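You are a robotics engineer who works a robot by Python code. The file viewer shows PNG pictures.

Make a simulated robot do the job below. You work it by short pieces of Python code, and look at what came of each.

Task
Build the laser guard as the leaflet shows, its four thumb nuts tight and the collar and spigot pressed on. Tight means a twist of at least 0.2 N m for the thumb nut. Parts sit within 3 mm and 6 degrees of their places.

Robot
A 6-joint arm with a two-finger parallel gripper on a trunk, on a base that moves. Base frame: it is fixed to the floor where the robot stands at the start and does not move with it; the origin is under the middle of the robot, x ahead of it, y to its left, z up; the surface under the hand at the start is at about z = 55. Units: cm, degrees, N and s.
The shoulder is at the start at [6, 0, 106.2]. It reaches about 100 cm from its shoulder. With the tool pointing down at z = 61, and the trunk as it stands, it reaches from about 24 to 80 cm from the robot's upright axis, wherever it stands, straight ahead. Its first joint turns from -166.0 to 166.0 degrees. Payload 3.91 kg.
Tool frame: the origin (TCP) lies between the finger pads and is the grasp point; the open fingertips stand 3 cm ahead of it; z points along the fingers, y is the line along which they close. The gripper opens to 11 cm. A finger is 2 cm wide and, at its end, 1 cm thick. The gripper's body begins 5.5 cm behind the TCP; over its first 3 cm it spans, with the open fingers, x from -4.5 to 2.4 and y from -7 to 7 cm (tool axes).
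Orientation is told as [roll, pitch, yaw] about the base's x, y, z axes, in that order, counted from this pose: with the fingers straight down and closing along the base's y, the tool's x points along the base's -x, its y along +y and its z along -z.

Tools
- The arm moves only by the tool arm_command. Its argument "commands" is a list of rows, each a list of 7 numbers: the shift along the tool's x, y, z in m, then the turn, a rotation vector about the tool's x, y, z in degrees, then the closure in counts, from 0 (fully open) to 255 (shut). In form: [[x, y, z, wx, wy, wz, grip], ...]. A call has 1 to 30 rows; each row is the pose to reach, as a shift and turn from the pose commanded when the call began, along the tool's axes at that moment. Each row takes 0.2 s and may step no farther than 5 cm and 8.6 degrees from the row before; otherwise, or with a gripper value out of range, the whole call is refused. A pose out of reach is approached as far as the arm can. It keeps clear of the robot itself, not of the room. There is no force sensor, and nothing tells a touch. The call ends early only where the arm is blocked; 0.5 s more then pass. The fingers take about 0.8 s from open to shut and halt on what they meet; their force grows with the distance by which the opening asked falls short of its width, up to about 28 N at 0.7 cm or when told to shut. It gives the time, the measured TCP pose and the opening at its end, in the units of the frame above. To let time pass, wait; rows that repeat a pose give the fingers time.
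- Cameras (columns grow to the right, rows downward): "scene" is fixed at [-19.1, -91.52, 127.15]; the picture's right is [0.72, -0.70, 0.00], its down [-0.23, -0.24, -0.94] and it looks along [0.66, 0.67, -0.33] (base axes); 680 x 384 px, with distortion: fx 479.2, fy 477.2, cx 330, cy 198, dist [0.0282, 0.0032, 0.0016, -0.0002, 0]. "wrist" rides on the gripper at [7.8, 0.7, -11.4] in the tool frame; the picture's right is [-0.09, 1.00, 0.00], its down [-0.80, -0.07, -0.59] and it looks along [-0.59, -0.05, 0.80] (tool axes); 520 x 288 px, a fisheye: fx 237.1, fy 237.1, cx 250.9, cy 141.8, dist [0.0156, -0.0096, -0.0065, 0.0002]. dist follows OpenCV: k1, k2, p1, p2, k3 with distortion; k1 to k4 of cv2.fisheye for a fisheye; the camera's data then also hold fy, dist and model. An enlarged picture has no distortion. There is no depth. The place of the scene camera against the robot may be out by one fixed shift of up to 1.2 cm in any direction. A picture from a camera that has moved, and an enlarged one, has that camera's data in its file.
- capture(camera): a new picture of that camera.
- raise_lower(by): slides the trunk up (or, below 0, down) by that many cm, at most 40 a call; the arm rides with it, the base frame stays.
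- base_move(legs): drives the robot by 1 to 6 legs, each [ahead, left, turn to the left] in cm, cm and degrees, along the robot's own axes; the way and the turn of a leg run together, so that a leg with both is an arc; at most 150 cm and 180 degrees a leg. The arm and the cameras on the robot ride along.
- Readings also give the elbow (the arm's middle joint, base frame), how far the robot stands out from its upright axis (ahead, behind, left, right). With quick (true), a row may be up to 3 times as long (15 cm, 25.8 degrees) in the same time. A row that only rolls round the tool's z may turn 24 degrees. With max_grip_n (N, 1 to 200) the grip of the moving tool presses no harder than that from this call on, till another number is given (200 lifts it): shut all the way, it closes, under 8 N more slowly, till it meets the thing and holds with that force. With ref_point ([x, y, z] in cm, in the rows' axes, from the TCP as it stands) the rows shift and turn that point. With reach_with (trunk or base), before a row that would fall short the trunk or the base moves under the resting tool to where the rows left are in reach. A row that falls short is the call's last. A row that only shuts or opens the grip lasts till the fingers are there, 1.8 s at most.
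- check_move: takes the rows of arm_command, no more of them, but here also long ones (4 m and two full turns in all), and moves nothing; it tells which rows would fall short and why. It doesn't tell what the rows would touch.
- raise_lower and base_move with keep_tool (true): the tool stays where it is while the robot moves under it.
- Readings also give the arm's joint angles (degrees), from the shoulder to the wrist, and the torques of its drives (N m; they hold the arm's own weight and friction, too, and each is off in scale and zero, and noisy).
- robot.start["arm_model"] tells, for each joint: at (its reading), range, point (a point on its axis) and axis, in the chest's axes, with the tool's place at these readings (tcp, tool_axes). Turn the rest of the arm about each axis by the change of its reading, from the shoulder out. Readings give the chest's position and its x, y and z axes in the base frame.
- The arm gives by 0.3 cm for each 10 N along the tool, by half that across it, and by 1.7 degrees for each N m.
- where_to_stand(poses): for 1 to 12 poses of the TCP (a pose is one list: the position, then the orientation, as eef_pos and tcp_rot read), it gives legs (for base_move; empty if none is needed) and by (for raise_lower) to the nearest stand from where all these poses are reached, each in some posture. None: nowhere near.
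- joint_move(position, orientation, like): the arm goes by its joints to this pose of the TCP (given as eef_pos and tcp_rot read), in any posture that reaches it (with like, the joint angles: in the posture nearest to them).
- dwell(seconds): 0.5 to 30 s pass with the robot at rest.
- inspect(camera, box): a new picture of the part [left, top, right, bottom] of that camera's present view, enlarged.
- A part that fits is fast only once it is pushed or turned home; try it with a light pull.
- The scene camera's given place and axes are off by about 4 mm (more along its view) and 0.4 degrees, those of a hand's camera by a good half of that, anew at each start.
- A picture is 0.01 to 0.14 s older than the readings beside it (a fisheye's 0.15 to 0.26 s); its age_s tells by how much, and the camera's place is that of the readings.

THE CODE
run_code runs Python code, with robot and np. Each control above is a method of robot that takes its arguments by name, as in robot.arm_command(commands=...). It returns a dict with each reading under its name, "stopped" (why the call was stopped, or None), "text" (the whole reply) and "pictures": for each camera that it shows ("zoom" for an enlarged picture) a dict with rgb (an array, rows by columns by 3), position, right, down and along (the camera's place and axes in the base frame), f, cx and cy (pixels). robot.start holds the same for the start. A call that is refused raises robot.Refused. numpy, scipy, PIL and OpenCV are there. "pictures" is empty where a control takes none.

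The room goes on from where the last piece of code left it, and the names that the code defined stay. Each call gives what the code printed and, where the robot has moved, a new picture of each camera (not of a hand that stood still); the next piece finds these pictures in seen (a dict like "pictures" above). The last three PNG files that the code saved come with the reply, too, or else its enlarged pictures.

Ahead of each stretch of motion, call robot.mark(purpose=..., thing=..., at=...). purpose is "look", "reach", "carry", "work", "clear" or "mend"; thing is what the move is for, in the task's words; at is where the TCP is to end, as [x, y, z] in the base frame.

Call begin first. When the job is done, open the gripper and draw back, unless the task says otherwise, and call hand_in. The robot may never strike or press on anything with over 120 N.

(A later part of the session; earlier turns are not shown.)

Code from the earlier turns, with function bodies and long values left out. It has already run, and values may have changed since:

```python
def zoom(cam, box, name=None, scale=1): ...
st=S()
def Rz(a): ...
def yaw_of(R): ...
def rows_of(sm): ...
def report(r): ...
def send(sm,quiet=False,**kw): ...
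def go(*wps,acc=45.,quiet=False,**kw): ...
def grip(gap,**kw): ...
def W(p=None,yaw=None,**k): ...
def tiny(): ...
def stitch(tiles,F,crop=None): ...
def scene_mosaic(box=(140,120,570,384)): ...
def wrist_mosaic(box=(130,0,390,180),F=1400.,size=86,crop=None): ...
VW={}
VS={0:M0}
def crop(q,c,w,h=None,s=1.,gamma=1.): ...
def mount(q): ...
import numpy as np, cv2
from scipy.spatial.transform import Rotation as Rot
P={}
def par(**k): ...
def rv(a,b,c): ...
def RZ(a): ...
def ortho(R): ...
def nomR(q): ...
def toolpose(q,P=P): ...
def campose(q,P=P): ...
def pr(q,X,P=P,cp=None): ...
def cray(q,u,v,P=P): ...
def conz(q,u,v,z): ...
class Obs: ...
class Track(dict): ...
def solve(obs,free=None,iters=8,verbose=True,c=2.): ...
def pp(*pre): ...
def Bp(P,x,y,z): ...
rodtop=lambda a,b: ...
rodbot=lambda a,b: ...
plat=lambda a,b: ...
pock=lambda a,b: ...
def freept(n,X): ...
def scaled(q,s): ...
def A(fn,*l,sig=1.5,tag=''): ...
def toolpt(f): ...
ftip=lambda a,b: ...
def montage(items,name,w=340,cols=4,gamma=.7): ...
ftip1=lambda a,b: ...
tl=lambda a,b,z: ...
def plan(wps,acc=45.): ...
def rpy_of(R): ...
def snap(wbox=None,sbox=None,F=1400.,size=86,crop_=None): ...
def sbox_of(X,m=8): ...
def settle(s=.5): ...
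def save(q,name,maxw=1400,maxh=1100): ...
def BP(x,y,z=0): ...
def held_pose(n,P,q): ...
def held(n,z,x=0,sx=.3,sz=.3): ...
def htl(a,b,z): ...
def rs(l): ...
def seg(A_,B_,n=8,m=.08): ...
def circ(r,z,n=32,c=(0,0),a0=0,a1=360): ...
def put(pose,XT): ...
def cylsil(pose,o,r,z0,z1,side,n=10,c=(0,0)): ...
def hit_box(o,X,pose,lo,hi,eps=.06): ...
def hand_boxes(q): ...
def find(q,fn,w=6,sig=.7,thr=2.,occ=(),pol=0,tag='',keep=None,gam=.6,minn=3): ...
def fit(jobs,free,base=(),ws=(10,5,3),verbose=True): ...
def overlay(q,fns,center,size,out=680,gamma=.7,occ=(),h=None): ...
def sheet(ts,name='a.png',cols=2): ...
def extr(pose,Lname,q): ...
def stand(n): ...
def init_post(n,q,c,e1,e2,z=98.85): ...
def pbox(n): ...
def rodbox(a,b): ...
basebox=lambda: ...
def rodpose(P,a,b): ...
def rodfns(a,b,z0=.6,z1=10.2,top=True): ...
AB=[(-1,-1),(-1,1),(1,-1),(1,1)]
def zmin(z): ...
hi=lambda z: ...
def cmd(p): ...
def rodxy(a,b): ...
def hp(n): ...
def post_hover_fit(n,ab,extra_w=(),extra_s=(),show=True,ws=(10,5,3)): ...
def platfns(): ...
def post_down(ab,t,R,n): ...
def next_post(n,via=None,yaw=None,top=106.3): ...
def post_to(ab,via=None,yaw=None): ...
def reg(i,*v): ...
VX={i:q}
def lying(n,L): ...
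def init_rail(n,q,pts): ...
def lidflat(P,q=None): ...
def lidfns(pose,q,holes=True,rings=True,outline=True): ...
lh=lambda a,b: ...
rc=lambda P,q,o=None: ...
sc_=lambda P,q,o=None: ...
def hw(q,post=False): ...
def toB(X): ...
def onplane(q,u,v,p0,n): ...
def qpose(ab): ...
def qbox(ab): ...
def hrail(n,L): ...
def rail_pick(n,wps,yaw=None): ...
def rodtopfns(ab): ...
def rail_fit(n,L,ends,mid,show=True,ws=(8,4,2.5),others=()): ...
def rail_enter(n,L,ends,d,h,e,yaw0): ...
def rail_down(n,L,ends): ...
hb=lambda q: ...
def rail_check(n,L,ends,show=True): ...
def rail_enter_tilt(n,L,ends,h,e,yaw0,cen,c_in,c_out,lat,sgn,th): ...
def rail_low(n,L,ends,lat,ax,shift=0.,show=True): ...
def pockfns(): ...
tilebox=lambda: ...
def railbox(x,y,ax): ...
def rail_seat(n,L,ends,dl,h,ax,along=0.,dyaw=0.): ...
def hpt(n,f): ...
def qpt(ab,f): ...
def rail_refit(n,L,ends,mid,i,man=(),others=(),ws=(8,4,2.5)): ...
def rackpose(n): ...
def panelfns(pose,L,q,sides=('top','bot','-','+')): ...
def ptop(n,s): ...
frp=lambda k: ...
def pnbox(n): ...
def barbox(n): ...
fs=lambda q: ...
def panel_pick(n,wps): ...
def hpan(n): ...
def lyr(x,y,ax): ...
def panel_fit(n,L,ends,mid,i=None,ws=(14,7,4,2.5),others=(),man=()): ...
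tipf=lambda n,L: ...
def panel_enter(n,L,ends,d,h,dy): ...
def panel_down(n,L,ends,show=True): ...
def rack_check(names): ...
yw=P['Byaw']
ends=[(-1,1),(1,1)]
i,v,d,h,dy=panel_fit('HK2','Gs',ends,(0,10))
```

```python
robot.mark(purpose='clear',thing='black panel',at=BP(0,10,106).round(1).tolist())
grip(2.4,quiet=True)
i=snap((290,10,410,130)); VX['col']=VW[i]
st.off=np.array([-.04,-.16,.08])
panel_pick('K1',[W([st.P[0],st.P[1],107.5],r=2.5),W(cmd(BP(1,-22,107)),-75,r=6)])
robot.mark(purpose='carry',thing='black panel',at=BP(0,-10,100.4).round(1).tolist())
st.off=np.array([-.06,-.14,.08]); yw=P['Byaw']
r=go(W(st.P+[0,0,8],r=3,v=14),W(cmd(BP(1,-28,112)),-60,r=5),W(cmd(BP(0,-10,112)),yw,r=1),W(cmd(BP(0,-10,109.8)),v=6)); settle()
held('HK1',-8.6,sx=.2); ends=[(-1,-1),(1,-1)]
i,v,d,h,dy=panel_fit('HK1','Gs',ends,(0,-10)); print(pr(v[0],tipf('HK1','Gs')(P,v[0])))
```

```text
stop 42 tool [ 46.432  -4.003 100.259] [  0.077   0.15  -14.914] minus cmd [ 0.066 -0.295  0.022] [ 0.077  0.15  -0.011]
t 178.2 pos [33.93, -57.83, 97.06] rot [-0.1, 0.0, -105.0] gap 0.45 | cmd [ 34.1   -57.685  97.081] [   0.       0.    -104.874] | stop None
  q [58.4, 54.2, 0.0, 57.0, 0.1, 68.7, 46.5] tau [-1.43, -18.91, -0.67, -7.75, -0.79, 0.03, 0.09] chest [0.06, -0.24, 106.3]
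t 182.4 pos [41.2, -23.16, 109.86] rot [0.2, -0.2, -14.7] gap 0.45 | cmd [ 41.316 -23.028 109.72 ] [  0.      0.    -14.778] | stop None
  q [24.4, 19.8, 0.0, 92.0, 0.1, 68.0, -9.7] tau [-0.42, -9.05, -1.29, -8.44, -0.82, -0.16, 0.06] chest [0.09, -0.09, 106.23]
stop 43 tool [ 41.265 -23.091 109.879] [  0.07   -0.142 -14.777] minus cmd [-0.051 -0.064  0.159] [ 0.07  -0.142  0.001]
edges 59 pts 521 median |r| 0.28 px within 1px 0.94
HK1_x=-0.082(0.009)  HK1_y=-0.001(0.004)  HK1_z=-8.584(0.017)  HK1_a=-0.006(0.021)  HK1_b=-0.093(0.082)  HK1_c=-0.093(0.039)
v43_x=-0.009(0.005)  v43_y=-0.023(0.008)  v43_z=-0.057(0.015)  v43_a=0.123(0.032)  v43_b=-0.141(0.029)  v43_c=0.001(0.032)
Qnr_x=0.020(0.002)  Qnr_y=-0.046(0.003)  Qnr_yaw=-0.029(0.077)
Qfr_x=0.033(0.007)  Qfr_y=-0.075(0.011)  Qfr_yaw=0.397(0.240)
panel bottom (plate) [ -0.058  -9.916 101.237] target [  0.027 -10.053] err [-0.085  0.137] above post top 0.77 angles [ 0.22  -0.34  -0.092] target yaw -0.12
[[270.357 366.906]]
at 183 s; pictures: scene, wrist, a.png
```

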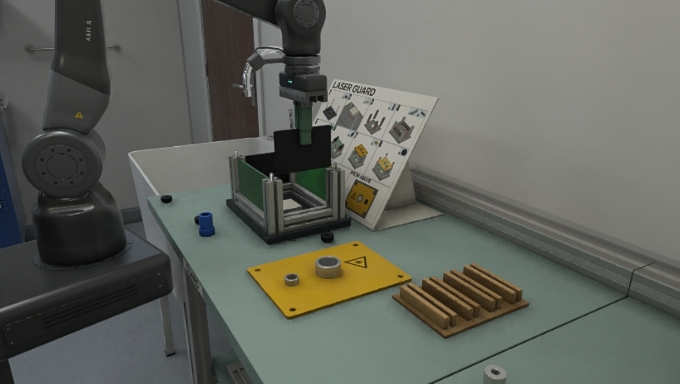

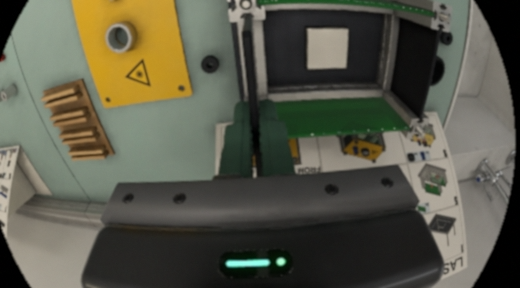

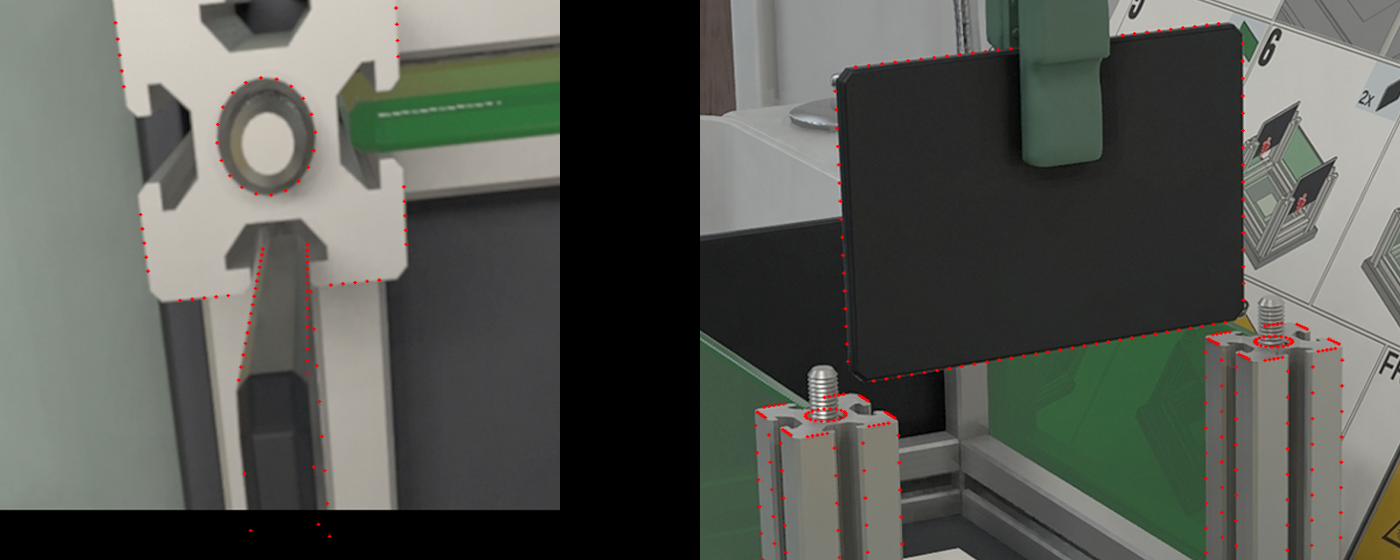

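```python
panel_enter('HK1','Gs',ends,d,h,0.)
```

```text
t 184.1 pos [41.36, -23.21, 107.98] rot [0.2, -0.2, -14.7] gap 0.45 | cmd [ 41.363 -23.182 107.953] [  0.      0.    -14.778] | stop None
  q [24.6, 21.3, 0.0, 93.3, 0.1, 65.2, -9.9] tau [-0.37, -9.96, -1.03, -7.91, -0.72, -0.11, 0.12] chest [0.09, -0.09, 106.23]
stop 44 tool [ 41.424 -23.248 107.891] [  0.152  -0.17  -14.789] minus cmd [ 0.061 -0.066 -0.062] [ 0.152 -0.17  -0.011]
at 184 s; pictures: scene, wrist, a.png
```

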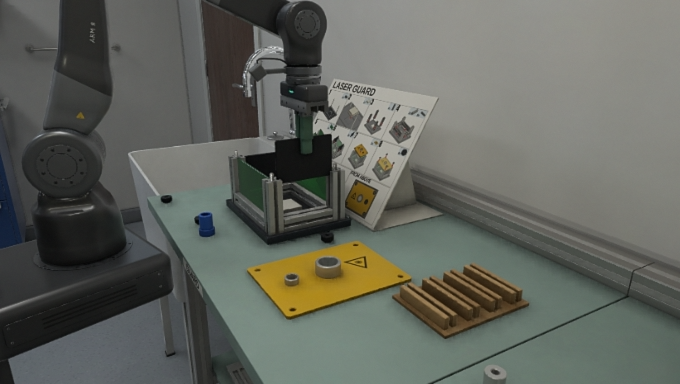

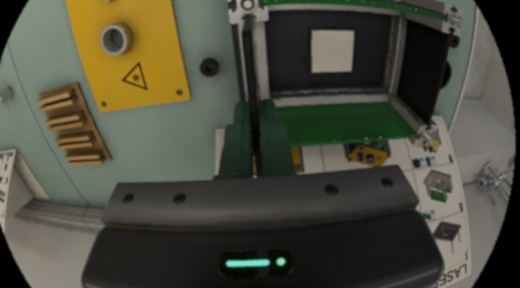

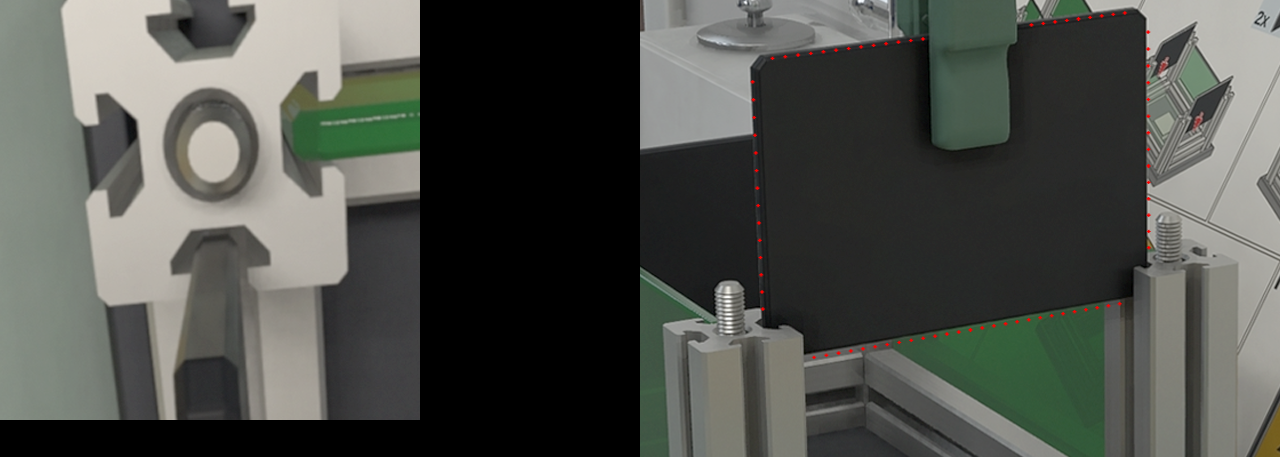

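```python
panel_down('HK1','Gs',ends,show=False)
s=scene_mosaic((215,130,420,325)); s['id']=st.n
print('lid',[round(float(np.median(e.res(P)*e.sig)),1) for e in [find(s,f,4) for f in lidfns(lidflat,s)] if e])
save(s,'a.png',1000,900)
```

```text
t 186.1 pos [41.27, -23.18, 100.35] rot [0.2, -0.1, -14.7] gap 0.45 | cmd [ 41.363 -23.182 100.213] [  0.      0.    -14.778] | stop None
  q [24.5, 28.1, 0.0, 98.8, 0.1, 52.9, -9.8] tau [-0.73, -10.61, -1.32, -7.37, -0.67, -0.12, 0.15] chest [0.1, -0.09, 106.23]
stop 45 tool [ 41.26  -23.374 100.299] [  0.045  -0.141 -14.836] minus cmd [-0.102 -0.192  0.085] [ 0.045 -0.141 -0.058]
edges 1 pts 19 median |r| 0.18 px within 1px 1.00
panel top below post top 0.15
lid [-0.0, -0.0, 0.0, 0.1, 0.5, 0.4, -0.2, 0.3, 0.3, -0.0, 0.9, -1.2, 0.5, -0.4]
at 186 s; pictures: scene, wrist, a.png
```

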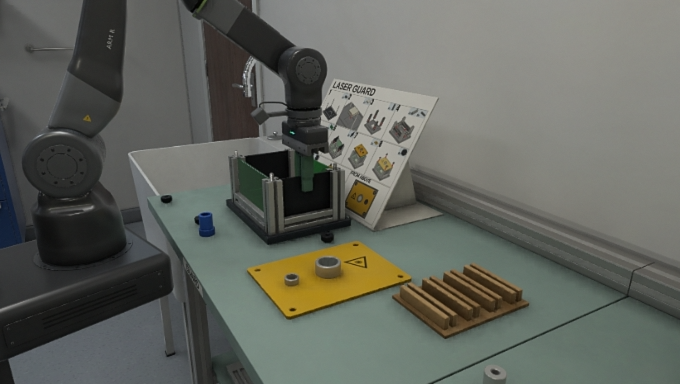

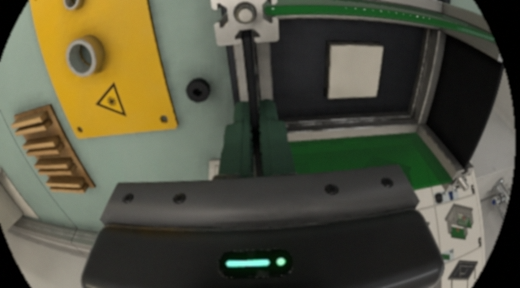

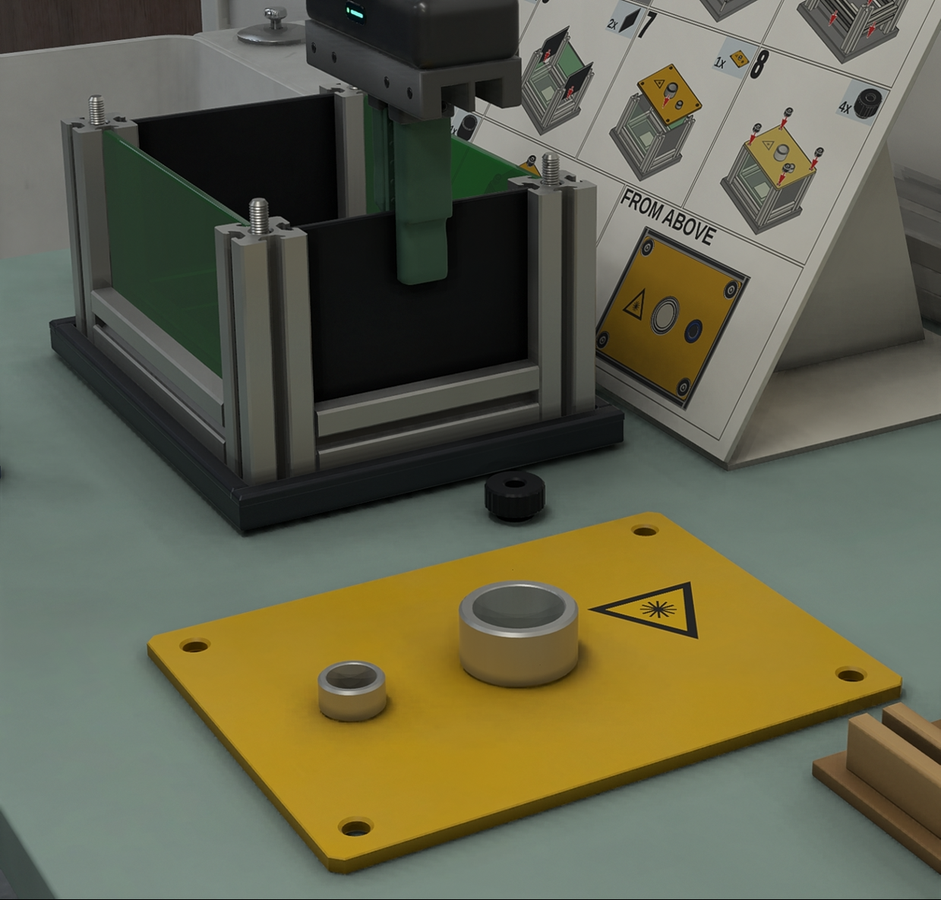

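```python
robot.mark(purpose='clear',thing='black panel',at=BP(0,-10,106).round(1).tolist())
grip(2.4,quiet=True)
st.off=np.array([-.04,-.17,.08])
g=np.array([P['D_x'],P['D_y'],P['Tb']+P['Dt']+3.25])
robot.mark(purpose='reach',thing='lid',at=g.round(1).tolist())
sm=plan([W([st.P[0],st.P[1],106],r=2),W(cmd(BP(-4,-24,104)),r=4,gap=6.2),W(cmd(g+[0,0,5]),P['D_yaw'],r=2),W(cmd(g),v=10)])
r=send(np.vstack([sm,np.r_[sm[-1,:6],0]]))
i=snap((130,0,380,170)); ig=i
save(VW[i],'b.png',800)
assert 4.2<r['finger_gap']<4.5
robot.mark(purpose='carry',thing='lid',at=BP(0,0,104.3).round(1).tolist())
st.off=np.array([-.02,-.13,.0]); yw=P['Byaw']+90
r=go(W([st.P[0],st.P[1],108],r=4,v=14),W(cmd(BP(0,0,108)),yw,r=1,v=16),W(cmd(BP(0,0,106.3)),v=5),acc=30); settle()
i=snap((90,0,420,170),sbox_of([BP(a*9,b*12,z) for a,b in AB for z in (97,108)],6))
par(HL_x=(0,.2),HL_y=(0,.05),HL_z=(-3.85,.2),HL_a=(0,.5),HL_b=(0,2),HL_c=(0,.5))
w,s=VW[i],VS[i]
ws_=[]
for b in ([90,0,210,6],[190,0,310,6],[290,0,410,6]):
    q=zoom('wrist',b); q.update({k:w[k] for k in('cam','id','gap','tcp','rot')}); ws_.append(q)
w2=stitch(ws_,900.); VX[i]=w2
lp=hpan('HL')
v=sheet([overlay(w2,lidfns(lp,w2),BP(0,-8,103),w2['rgb'].shape[1],out=1200,h=640),overlay(s,lidfns(lp,s),BP(0,0,102),800,out=1200,h=330)],cols=1)
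```

```text
t 190.7 pos [31.78, -39.46, 91.85] rot [0.2, -0.1, -14.7] gap 4.35 | cmd [ 31.761 -39.375  91.695] [  0.      0.    -14.872] | stop None
  q [49.1, 41.8, 0.0, 93.7, 0.2, 44.5, -34.5] tau [0.54, -12.64, -1.49, -5.87, -0.72, -0.08, 0.09] chest [0.08, -0.14, 106.23]
stop 46 tool [ 31.717 -39.485  91.822] [  0.221  -0.029 -14.847] minus cmd [-0.044 -0.11   0.127] [ 0.221 -0.029  0.025]
t 196.5 pos [43.73, -13.42, 106.45] rot [-0.1, -0.1, 75.1] gap 0.0 | cmd [ 43.827 -13.368 106.3  ] [ 0.     0.    75.222] | stop None
  q [10.3, 20.1, 0.0, 98.1, 0.1, 61.6, -85.5] tau [-0.22, -9.5, -1.2, -7.32, -0.69, 0.02, 0.05] chest [0.09, -0.05, 106.23]
stop 47 tool [ 43.728 -13.321 106.338] [-0.123 -0.052 75.033] minus cmd [-0.098  0.047  0.038] [-0.123 -0.052 -0.189]
at 197 s; pictures: scene, wrist, b.png, a.png
```

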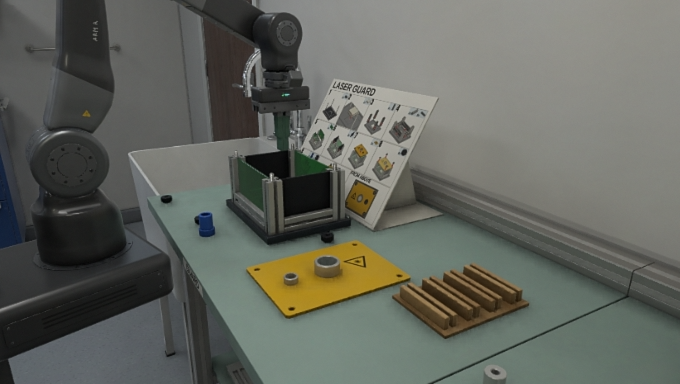

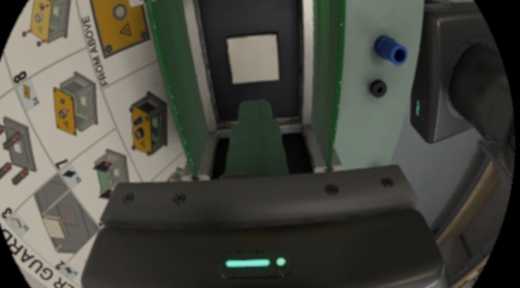

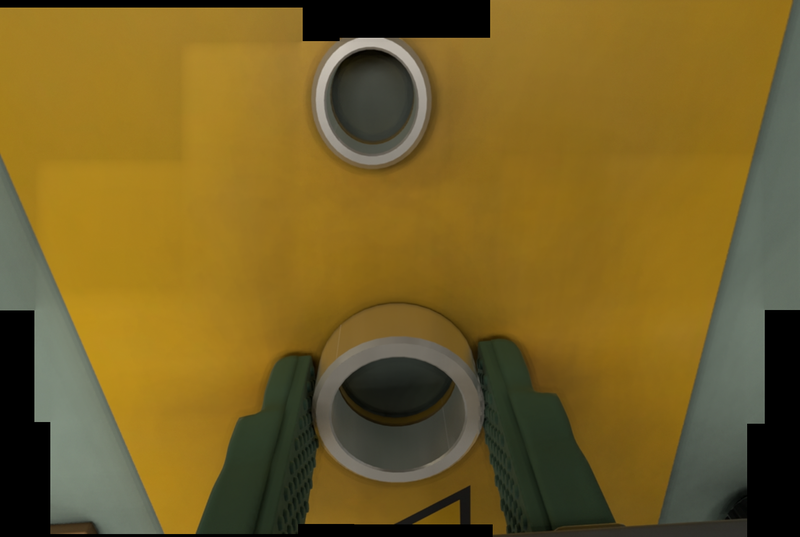

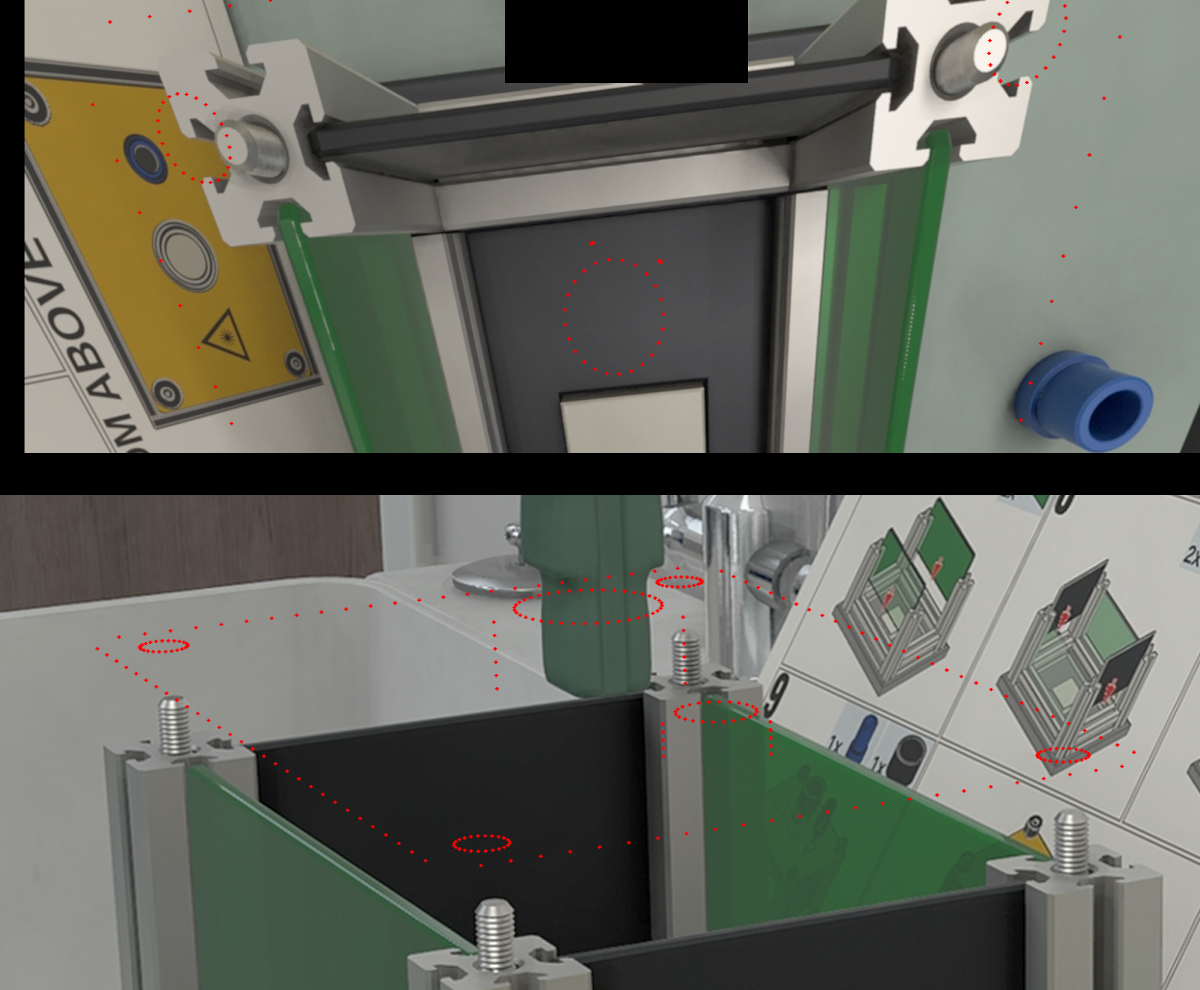

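```python
old={k:P[k] for k in ('D_x','D_y','D_yaw')}
s=scene_mosaic((235,230,425,330)); s['id']=st.n; sLid=s
E=fit([(s,(lambda:lidfns(lidflat,s)),[])],lambda k:k in old,ws=(14,8,4,2)); print(old); pp('D_')
a=overlay(s,lidfns(lidflat,s),[P['D_x'],P['D_y'],89],1080,out=1080,h=500)
b=overlay(VW[ig],[],[old['D_x'],old['D_y'],90],760,out=760,h=480,gamma=.6)
sheet([a,b],cols=1)
print(st.log[-3:])
```

```text
edges 14 pts 288 median |r| 0.59 px within 1px 0.84
{'D_x': np.float64(31.7212523940229), 'D_y': np.float64(-39.54499460951525), 'D_yaw': np.float64(-14.872149011759847)}
D_x=31.758(0.005)  D_y=-39.265(0.005)  D_yaw=-14.861(0.033)
[(array([ 41.363, -23.182, 100.213]), array([  0.   ,   0.   , -14.778]), [41.27, -23.48, 100.4], [0.0, 0.0, -14.7], [24.6, 28.2, 0.0, 98.6, 0.1, 53.2, -9.9], [-0.24, -10.7, -1.39, -6.96, -0.73, -0.02, 0.09], 2.48), (array([ 31.761, -39.375,  91.695]), array([  0.   ,   0.   , -14.872]), [31.78, -39.46, 91.85], [0.2, -0.1, -14.7], [49.1, 41.8, 0.0, 93.7, 0.2, 44.5, -34.5], [0.54, -12.64, -1.49, -5.87, -0.72, -0.08, 0.09], 4.35), (array([ 43.827, -13.368, 106.3  ]), array([ 0.   ,  0.   , 75.222]), [43.73, -13.42, 106.45], [-0.1, -0.1, 75.1], [10.3, 20.1, 0.0, 98.1, 0.1, 61.6, -85.5], [-0.22, -9.5, -1.2, -7.32, -0.69, 0.02, 0.05], 0.0)]
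at 197 s; pictures: a.png
```

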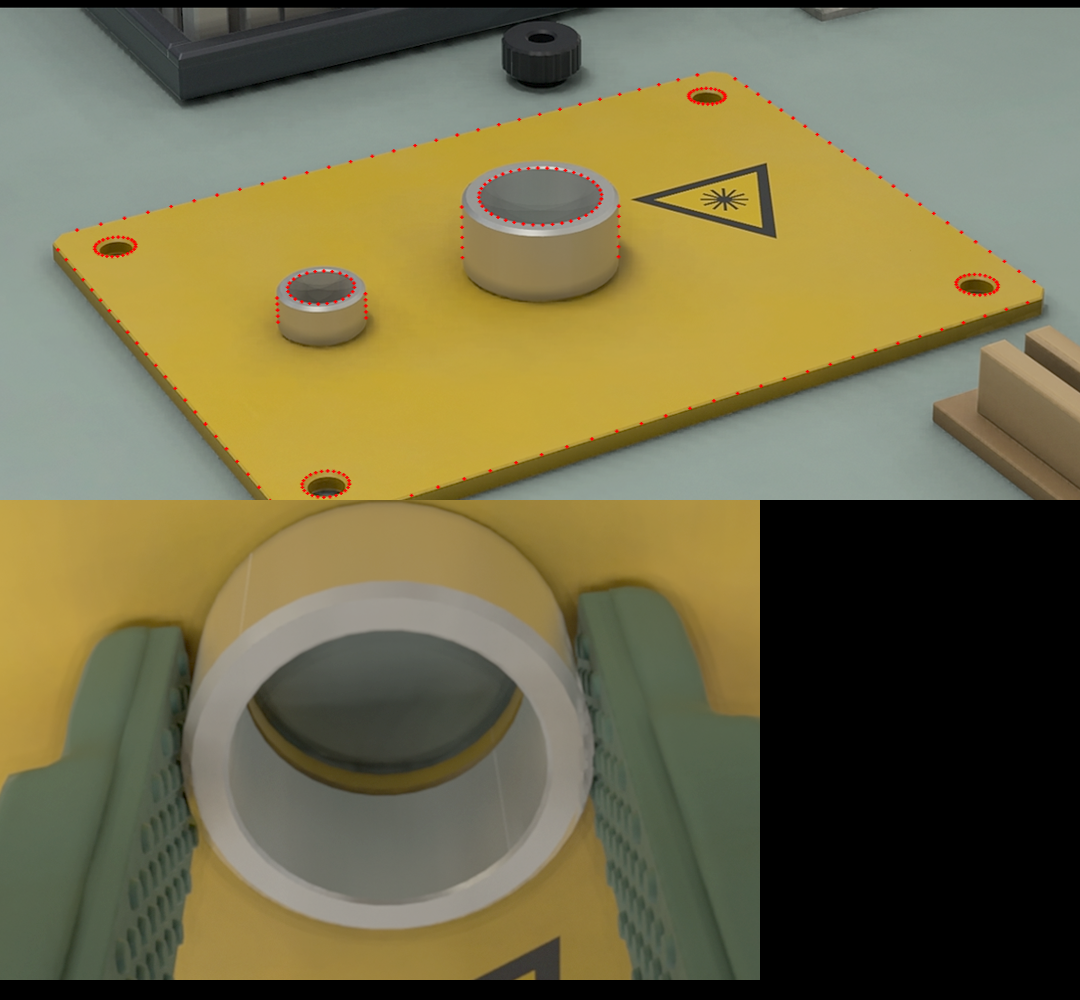

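```python
st.off=np.array([-.04,-.12,.12])
g=np.array([P['D_x'],P['D_y']-.05,P['Tb']+P['Dt']+3.12]); ywL=P['D_yaw']+75
robot.mark(purpose='mend',thing='lid',at=g.round(1).tolist())
r=go(W([st.P[0],st.P[1]-2,107.3],r=1,gap=6.4),W(cmd(BP(-4,-23,106)),r=4),W(cmd(g+[0,0,5]),ywL,r=2),W(cmd(g),v=10))
tau0=np.array(r['joint torques'])
r=grip(0)
i=snap((150,20,360,170),sbox_of([g+[0,0,4],g-[0,0,4]])); ig=i
a=overlay(VW[i],[],g-[0,0,2],760,out=600,h=600,gamma=.7); b=overlay(VS[i],[],g-[0,0,1.5],300,out=700,h=250)
sheet([a,b]);
```

```text
t 200.3 pos [31.85, -39.45, 91.66] rot [0.4, 0.2, 60.1] gap 6.38 | cmd [ 31.798 -39.195  91.525] [ 0.     0.    60.139] | stop None
  q [48.7, 42.0, 0.0, 93.9, -0.4, 44.1, -108.5] tau [1.2, -13.39, -1.2, -6.07, -0.59, -0.27, 0.05] chest [0.19, 0.01, 106.34]
t 201.6 pos [31.8, -39.42, 91.65] rot [0.1, 0.1, 60.1] gap 4.37 | cmd [ 31.798 -39.195  91.525] [ 0.     0.    60.139] | stop None
  q [48.8, 42.0, 0.0, 94.0, -0.3, 44.0, -108.6] tau [-1.48, -13.13, -1.0, -4.5, -0.24, 0.02, 0.02] chest [0.15, 0.0, 106.34]
stop 48 tool [ 31.674 -39.469  91.621] [ 0.075  0.132 60.017] minus cmd [-0.125 -0.274  0.096] [ 0.075  0.132 -0.121]
at 202 s; pictures: scene, wrist, a.png
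```

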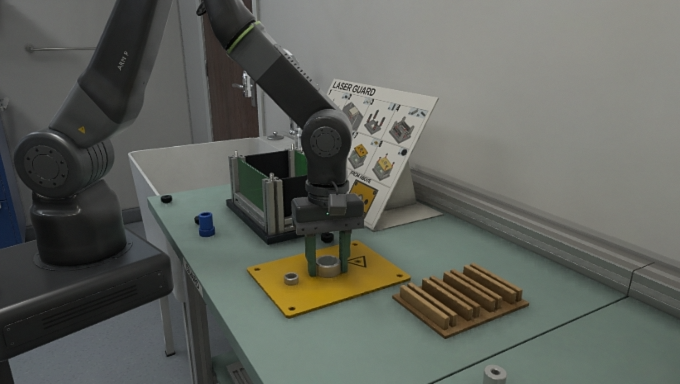

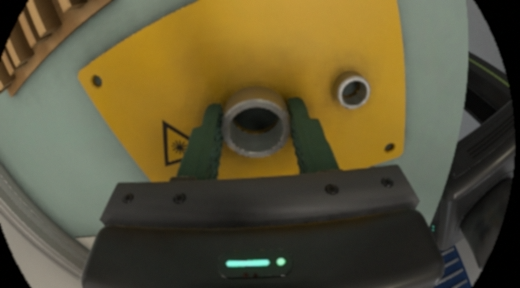

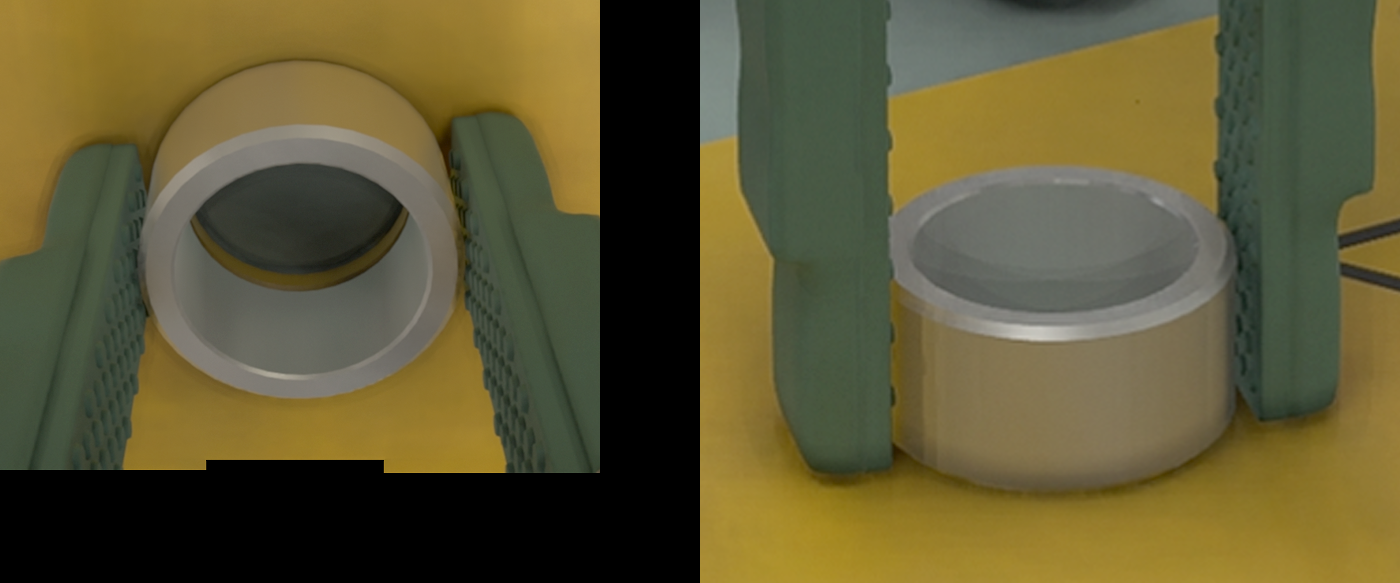

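```python
r=go(W(st.P+[0,0,.8],v=1.5))
i=snap((150,20,360,170),sbox_of([g+[-12,-10,-4],g+[12,10,4],g+[-12,10,-4],g+[12,-10,-4]]))
a=overlay(VW[i],[],g-[0,0,1.2],760,out=500,h=600,gamma=.7); b=overlay(VS[i],lidfns(lidflat,VS[i],rings=False),g-[0,0,2.5],1040,out=900,h=500)
sheet([a,b]);
```

```text
t 203.0 pos [31.76, -39.55, 92.52] rot [0.2, 0.1, 60.1] gap 4.37 | cmd [ 31.798 -39.195  92.325] [ 0.     0.    60.139] | stop None
  q [48.8, 41.1, 0.0, 93.7, -0.3, 45.3, -108.7] tau [-0.16, -14.69, -0.92, -6.73, -0.75, 0.09, 0.04] chest [0.21, -0.02, 106.34]
stop 49 tool [ 31.683 -39.461  92.335] [ 0.288  0.083 60.001] minus cmd [-0.115 -0.266  0.01 ] [ 0.288  0.083 -0.137]
at 203 s; pictures: scene, wrist, a.png
```

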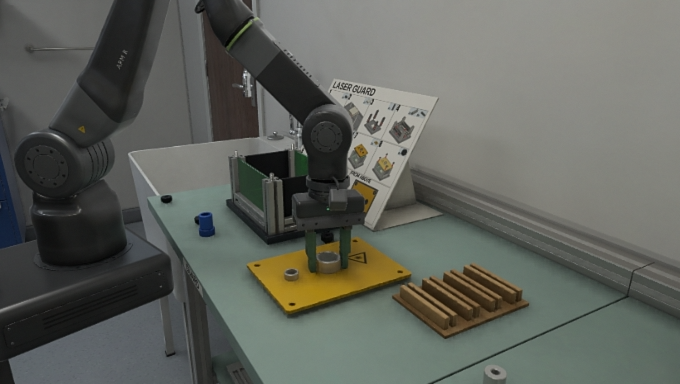

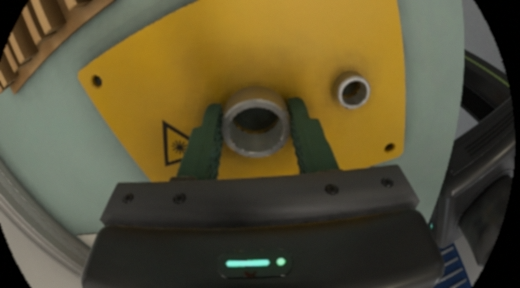

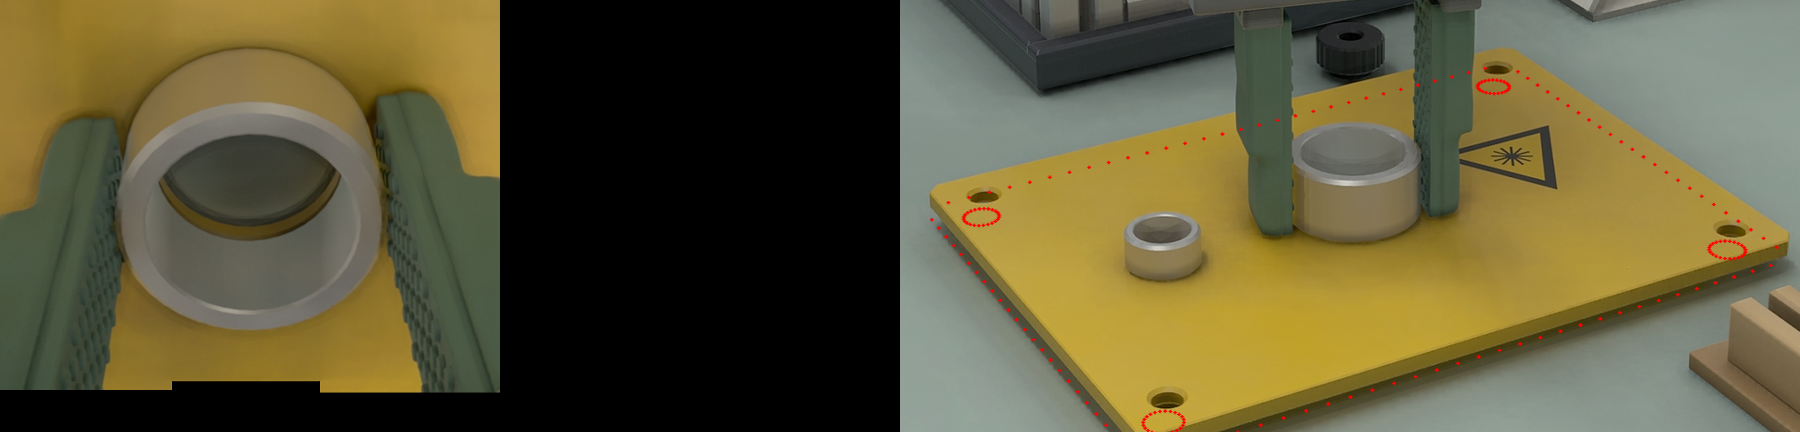

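```python
def lid_in_hand(i,n,init=None,views=None,ws=(10,5,2.5)):
    init=init or [0,0,-3.7,0,0,-75]
    par(**{n+'_'+k:(v,s_) for k,v,s_ in zip('xyzabc',init,(.3,.1,.3,1,3,3))})
    w=VW[i]; lp=hpan(n)
    E=fit([(q,(lambda q=q:lidfns(lp,q)),hand_boxes(q)) for q in (views or [w])],lambda k:k.startswith(n+'_'),ws=ws); pp(n+'_'); return [P[n+'_'+k] for k in 'xyzabc']
h48=lid_in_hand(48,'L48'); h49=lid_in_hand(49,'L49',h48)
r=settle(1.0); report(r)
i=snap((70,20,430,170)); h50=lid_in_hand(i,'L50',h49)
sheet([overlay(VW[i],lidfns(hpan('L50'),VW[i]),g-[0,0,1.2],2400,out=1200,h=1000)]);
```

```text
edges 4 pts 71 median |r| 0.48 px within 1px 0.73
L48_x=0.124(0.010)  L48_y=0.001(0.004)  L48_z=-3.735(0.011)  L48_a=-0.445(0.190)  L48_b=0.871(0.178)  L48_c=-74.772(0.092)
edges 5 pts 73 median |r| 0.45 px within 1px 0.78
L49_x=0.131(0.009)  L49_y=-0.005(0.004)  L49_z=-3.741(0.011)  L49_a=-0.662(0.177)  L49_b=0.638(0.158)  L49_c=-74.987(0.084)
t 204.0 pos [31.75, -39.55, 92.51] rot [0.2, 0.1, 60.1] gap 4.37 | cmd [ 31.798 -39.195  92.325] [ 0.     0.    60.139] | stop None
  q [48.8, 41.1, 0.0, 93.7, -0.3, 45.3, -108.7] tau [-0.08, -15.05, -1.9, -7.53, -0.73, -0.04, 0.05] chest [0.2, -0.02, 106.34]
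stop 50 tool [ 31.675 -39.462  92.326] [ 0.281  0.084 59.998] minus cmd [-0.123 -0.267  0.001] [ 0.281  0.084 -0.14 ]
edges 10 pts 147 median |r| 0.62 px within 1px 0.59
L50_x=0.159(0.002)  L50_y=-0.004(0.002)  L50_z=-3.714(0.003)  L50_a=-0.100(0.031)  L50_b=-0.157(0.040)  L50_c=-75.012(0.014)
at 204 s; pictures: scene, wrist, a.png
```

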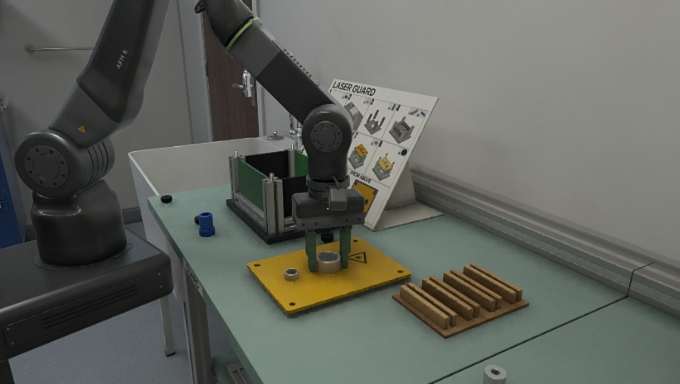

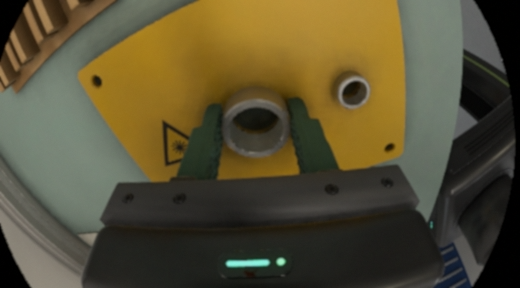

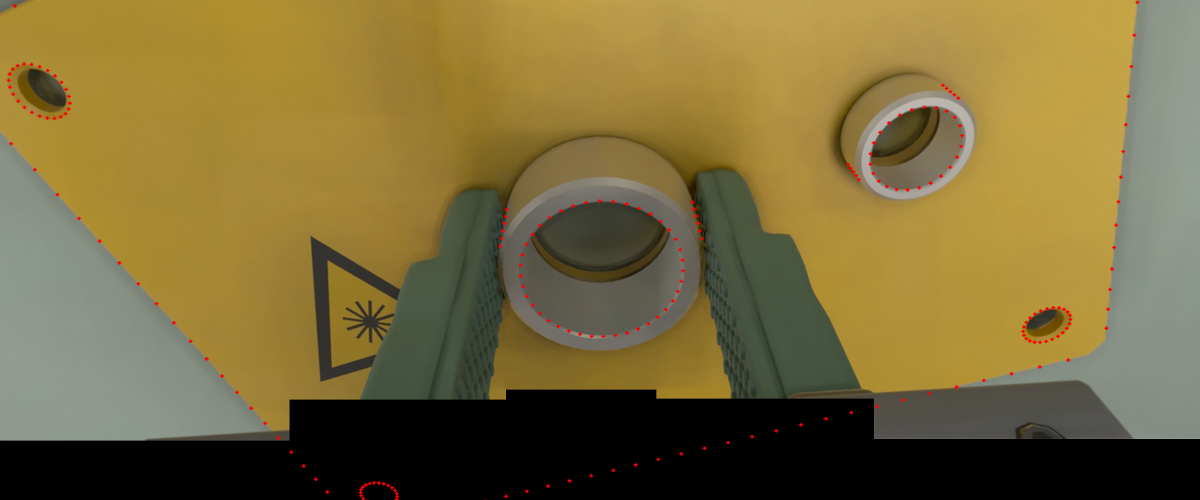

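```python
robot.mark(purpose='carry',thing='lid',at=BP(0,0,104.2).round(1).tolist())
r=go(W(st.P+[0,0,4],v=4),acc=7)
i=snap((70,20,430,170)); h51=lid_in_hand(i,'L51',h50,ws=(20,10,5,2.5))
```

```text
t 206.4 pos [31.73, -39.26, 96.33] rot [0.2, 0.1, 60.1] gap 4.37 | cmd [ 31.798 -39.195  96.325] [ 0.     0.    60.139] | stop None
  q [48.7, 36.8, 0.0, 92.6, -0.3, 50.6, -108.6] tau [-0.3, -15.61, -1.05, -7.86, -0.88, -0.04, 0.16] chest [0.2, -0.01, 106.34]
stop 51 tool [ 31.655 -39.225  96.256] [ 0.316  0.081 60.03 ] minus cmd [-0.143 -0.03  -0.069] [ 0.316  0.081 -0.109]
edges 10 pts 157 median |r| 0.78 px within 1px 0.56
L51_x=0.161(0.002)  L51_y=-0.005(0.002)  L51_z=-3.718(0.003)  L51_a=-0.069(0.029)  L51_b=-0.147(0.039)  L51_c=-74.984(0.014)
at 206 s; pictures: scene, wrist
```

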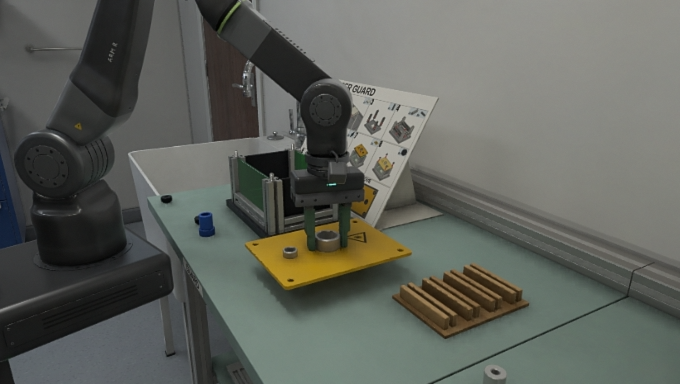

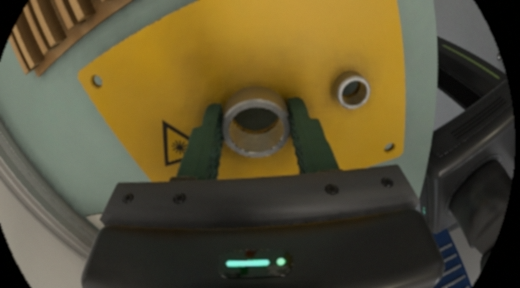

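```python
r=go(W([st.P[0],st.P[1],106.9],v=5.5),acc=8)
i=snap((70,20,430,170)); h52=lid_in_hand(i,'L52',h51,ws=(20,10,5,2.5))
```

```text
t 209.8 pos [31.66, -39.36, 106.99] rot [0.2, 0.1, 60.1] gap 4.37 | cmd [ 31.798 -39.195 106.9  ] [ 0.     0.    60.139] | stop None
  q [48.7, 27.6, 0.0, 86.3, -0.2, 66.2, -108.7] tau [-0.41, -13.31, -0.94, -9.52, -0.97, 0.0, 0.19] chest [0.19, 0.01, 106.34]
stop 52 tool [ 31.832 -39.194 106.903] [ 0.2    0.039 60.103] minus cmd [0.033 0.001 0.003] [ 0.2    0.039 -0.036]
edges 10 pts 160 median |r| 0.67 px within 1px 0.64
L52_x=0.158(0.002)  L52_y=-0.005(0.002)  L52_z=-3.711(0.003)  L52_a=-0.025(0.028)  L52_b=-0.138(0.038)  L52_c=-74.951(0.013)
at 210 s; pictures: scene, wrist
```

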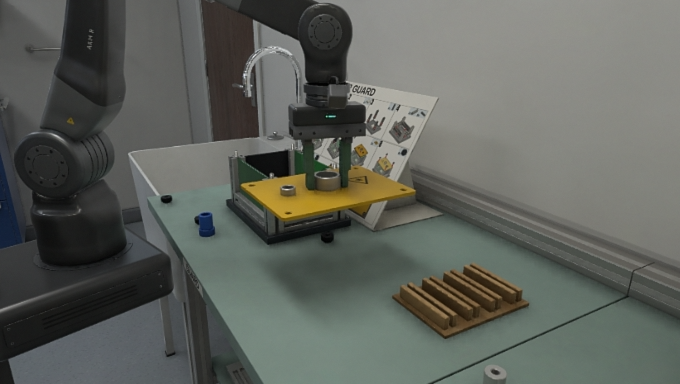

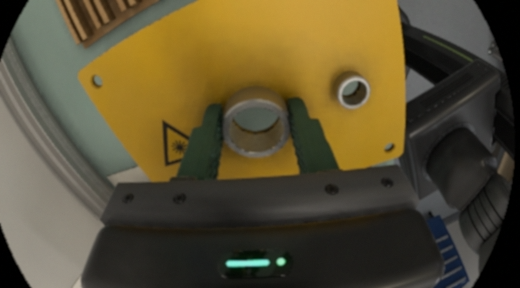

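```python
yw=P['Byaw']+90-h52[5]; st.off=np.array([-.05,-.08,.03])
tg=BP(0,0,0)-RZ(yw)@np.array([h52[0],h52[1],0])
r=go(W(cmd(BP(-4.3,-25,107.7)),st.rpy[2]+8,r=2,v=11),W(cmd(tg+[0,0,107.6]),yw,r=1,v=12),W(cmd(tg+[0,0,106.15]),v=3),acc=9); settle()
i=snap((70,0,430,170),sbox_of([BP(a*9,b*12,z) for a,b in AB for z in (97,108)],6))
w,s=VW[i],VS[i]; ws_=[]
for b in ([70,0,190,6],[190,0,310,6],[300,0,420,6]):
    q=zoom('wrist',b); q.update({k:w[k] for k in('cam','id','gap','tcp','rot')}); ws_.append(q)
w2=stitch(ws_,900.); VX[i]=w2
hL=lid_in_hand(i,'HL',h52,views=[w,w2]); lp=hpan('HL')
v=sheet([overlay(w2,lidfns(lp,w2),BP(6,0,103),w2['rgb'].shape[1],out=1200,h=900),overlay(s,lidfns(lp,s),BP(0,0,102),800,out=1200,h=300)],cols=1)
```

```text
t 217.2 pos [43.91, -13.71, 106.27] rot [0.0, -0.2, 150.1] gap 4.37 | cmd [ 43.991 -13.501 106.12 ] [  0.      0.    150.173] | stop None
  q [10.4, 20.6, 0.0, 97.8, -0.1, 61.8, -160.5] tau [0.07, -11.08, -1.52, -9.38, -0.97, -0.16, 0.2] chest [0.16, -0.08, 106.19]
stop 53 tool [ 43.986 -13.64  106.058] [  0.092  -0.289 150.129] minus cmd [-0.005 -0.139 -0.062] [ 0.092 -0.289 -0.044]
edges 15 pts 241 median |r| 0.84 px within 1px 0.56
HL_x=0.161(0.001)  HL_y=-0.003(0.002)  HL_z=-3.717(0.003)  HL_a=-0.068(0.024)  HL_b=-0.157(0.028)  HL_c=-74.996(0.010)
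at 218 s; pictures: scene, wrist, a.png
```

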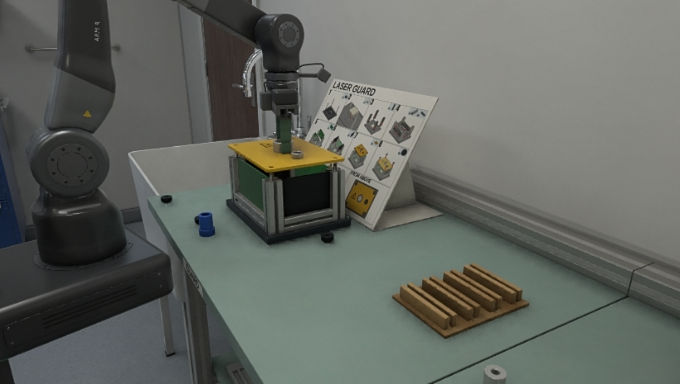

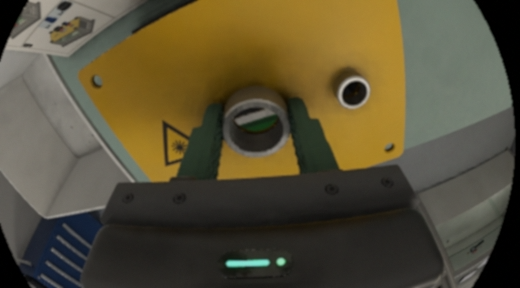

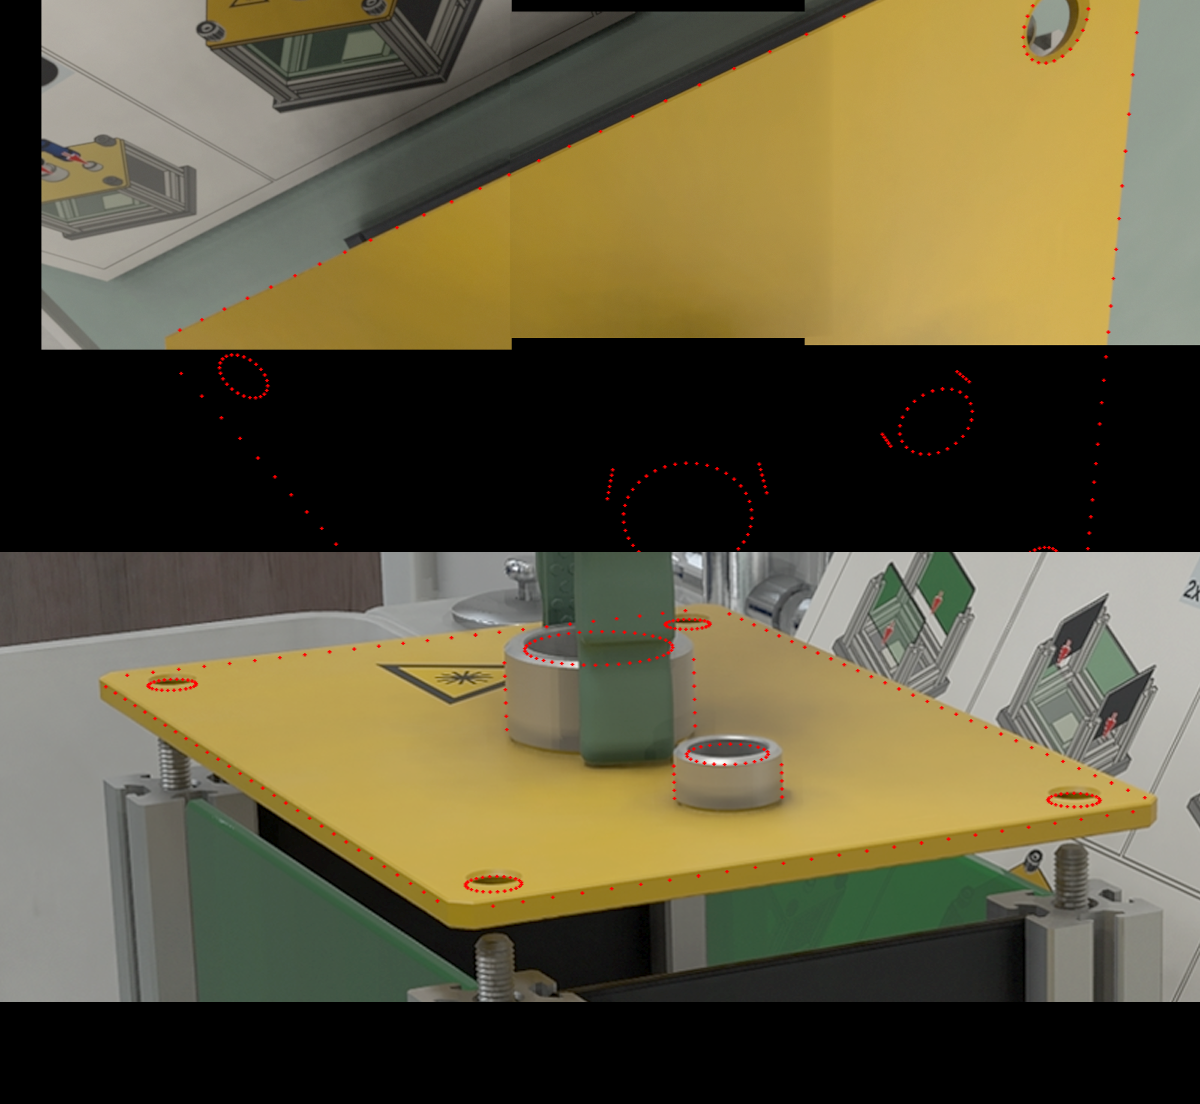

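```python
par(Bo=(9.55,.1),Bo2=(12.55,.1))
rimfar=lambda P,q,o:seg(Bp(P,P['Bo'],-12,.27),Bp(P,P['Bo'],12,.27),40,.01)
rimL=lambda P,q,o:seg(Bp(P,-9,P['Bo2'],.27),Bp(P,9,P['Bo2'],.27),30,.01)
E=fit([(VW[k],[rimfar],hw(VW[k],True)) for k in (9,15)]+[(VW[9],[rimL],hw(VW[9],True))],lambda k:k in('Bo','Bo2'),ws=(6,3)); pp('Bo')
lb=lambda q:(held_pose('HL',P,q),(-11.5,-8.5,0),(11.5,8.5,.58))
E=fit([(s,lambda:lidfns(lp,s),lambda:hand_boxes(s)),(w2,[rimfar],lambda:[lb(w2)])],lambda k:k.startswith('v%d_'%i),ws=(6,3,2)); pp('v%d_'%i)
t,R=held_pose('HL',P,w); e=Rot.from_matrix(RZ(-P['Byaw'])@R).as_euler('xyz',degrees=True)
print(toB(t),e,'above rod tops',t[2]-rodxy(1,1)[2])
print(pr(v[0],Bp(P,P['Bo'],P['Bo2'],.27)))
for a,b in AB: print(toB(t+R@np.array([a*10,b*7,0])))
```

```text
edges 3 pts 78 median |r| 0.99 px within 1px 0.50
Bo=9.526(0.006)  Bo2=12.475(0.006)
edges 15 pts 272 median |r| 0.45 px within 1px 0.95
v53_x=-0.098(0.013)  v53_y=-0.119(0.017)  v53_z=0.175(0.006)  v53_a=-0.032(0.022)  v53_b=-0.012(0.025)  v53_c=0.020(0.034)
[[ -0.027  -0.189 102.517]] [ 0.322 -0.112 89.931] above rod tops 0.7376146776783941
[[339.066 237.282]]
[[  6.96  -10.198 102.458]]
[[ -7.039 -10.181 102.537]]
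[[  6.985   9.802 102.497]]
[[ -7.015   9.819 102.576]]
at 218 s; pictures: none, as the robot has not moved
```

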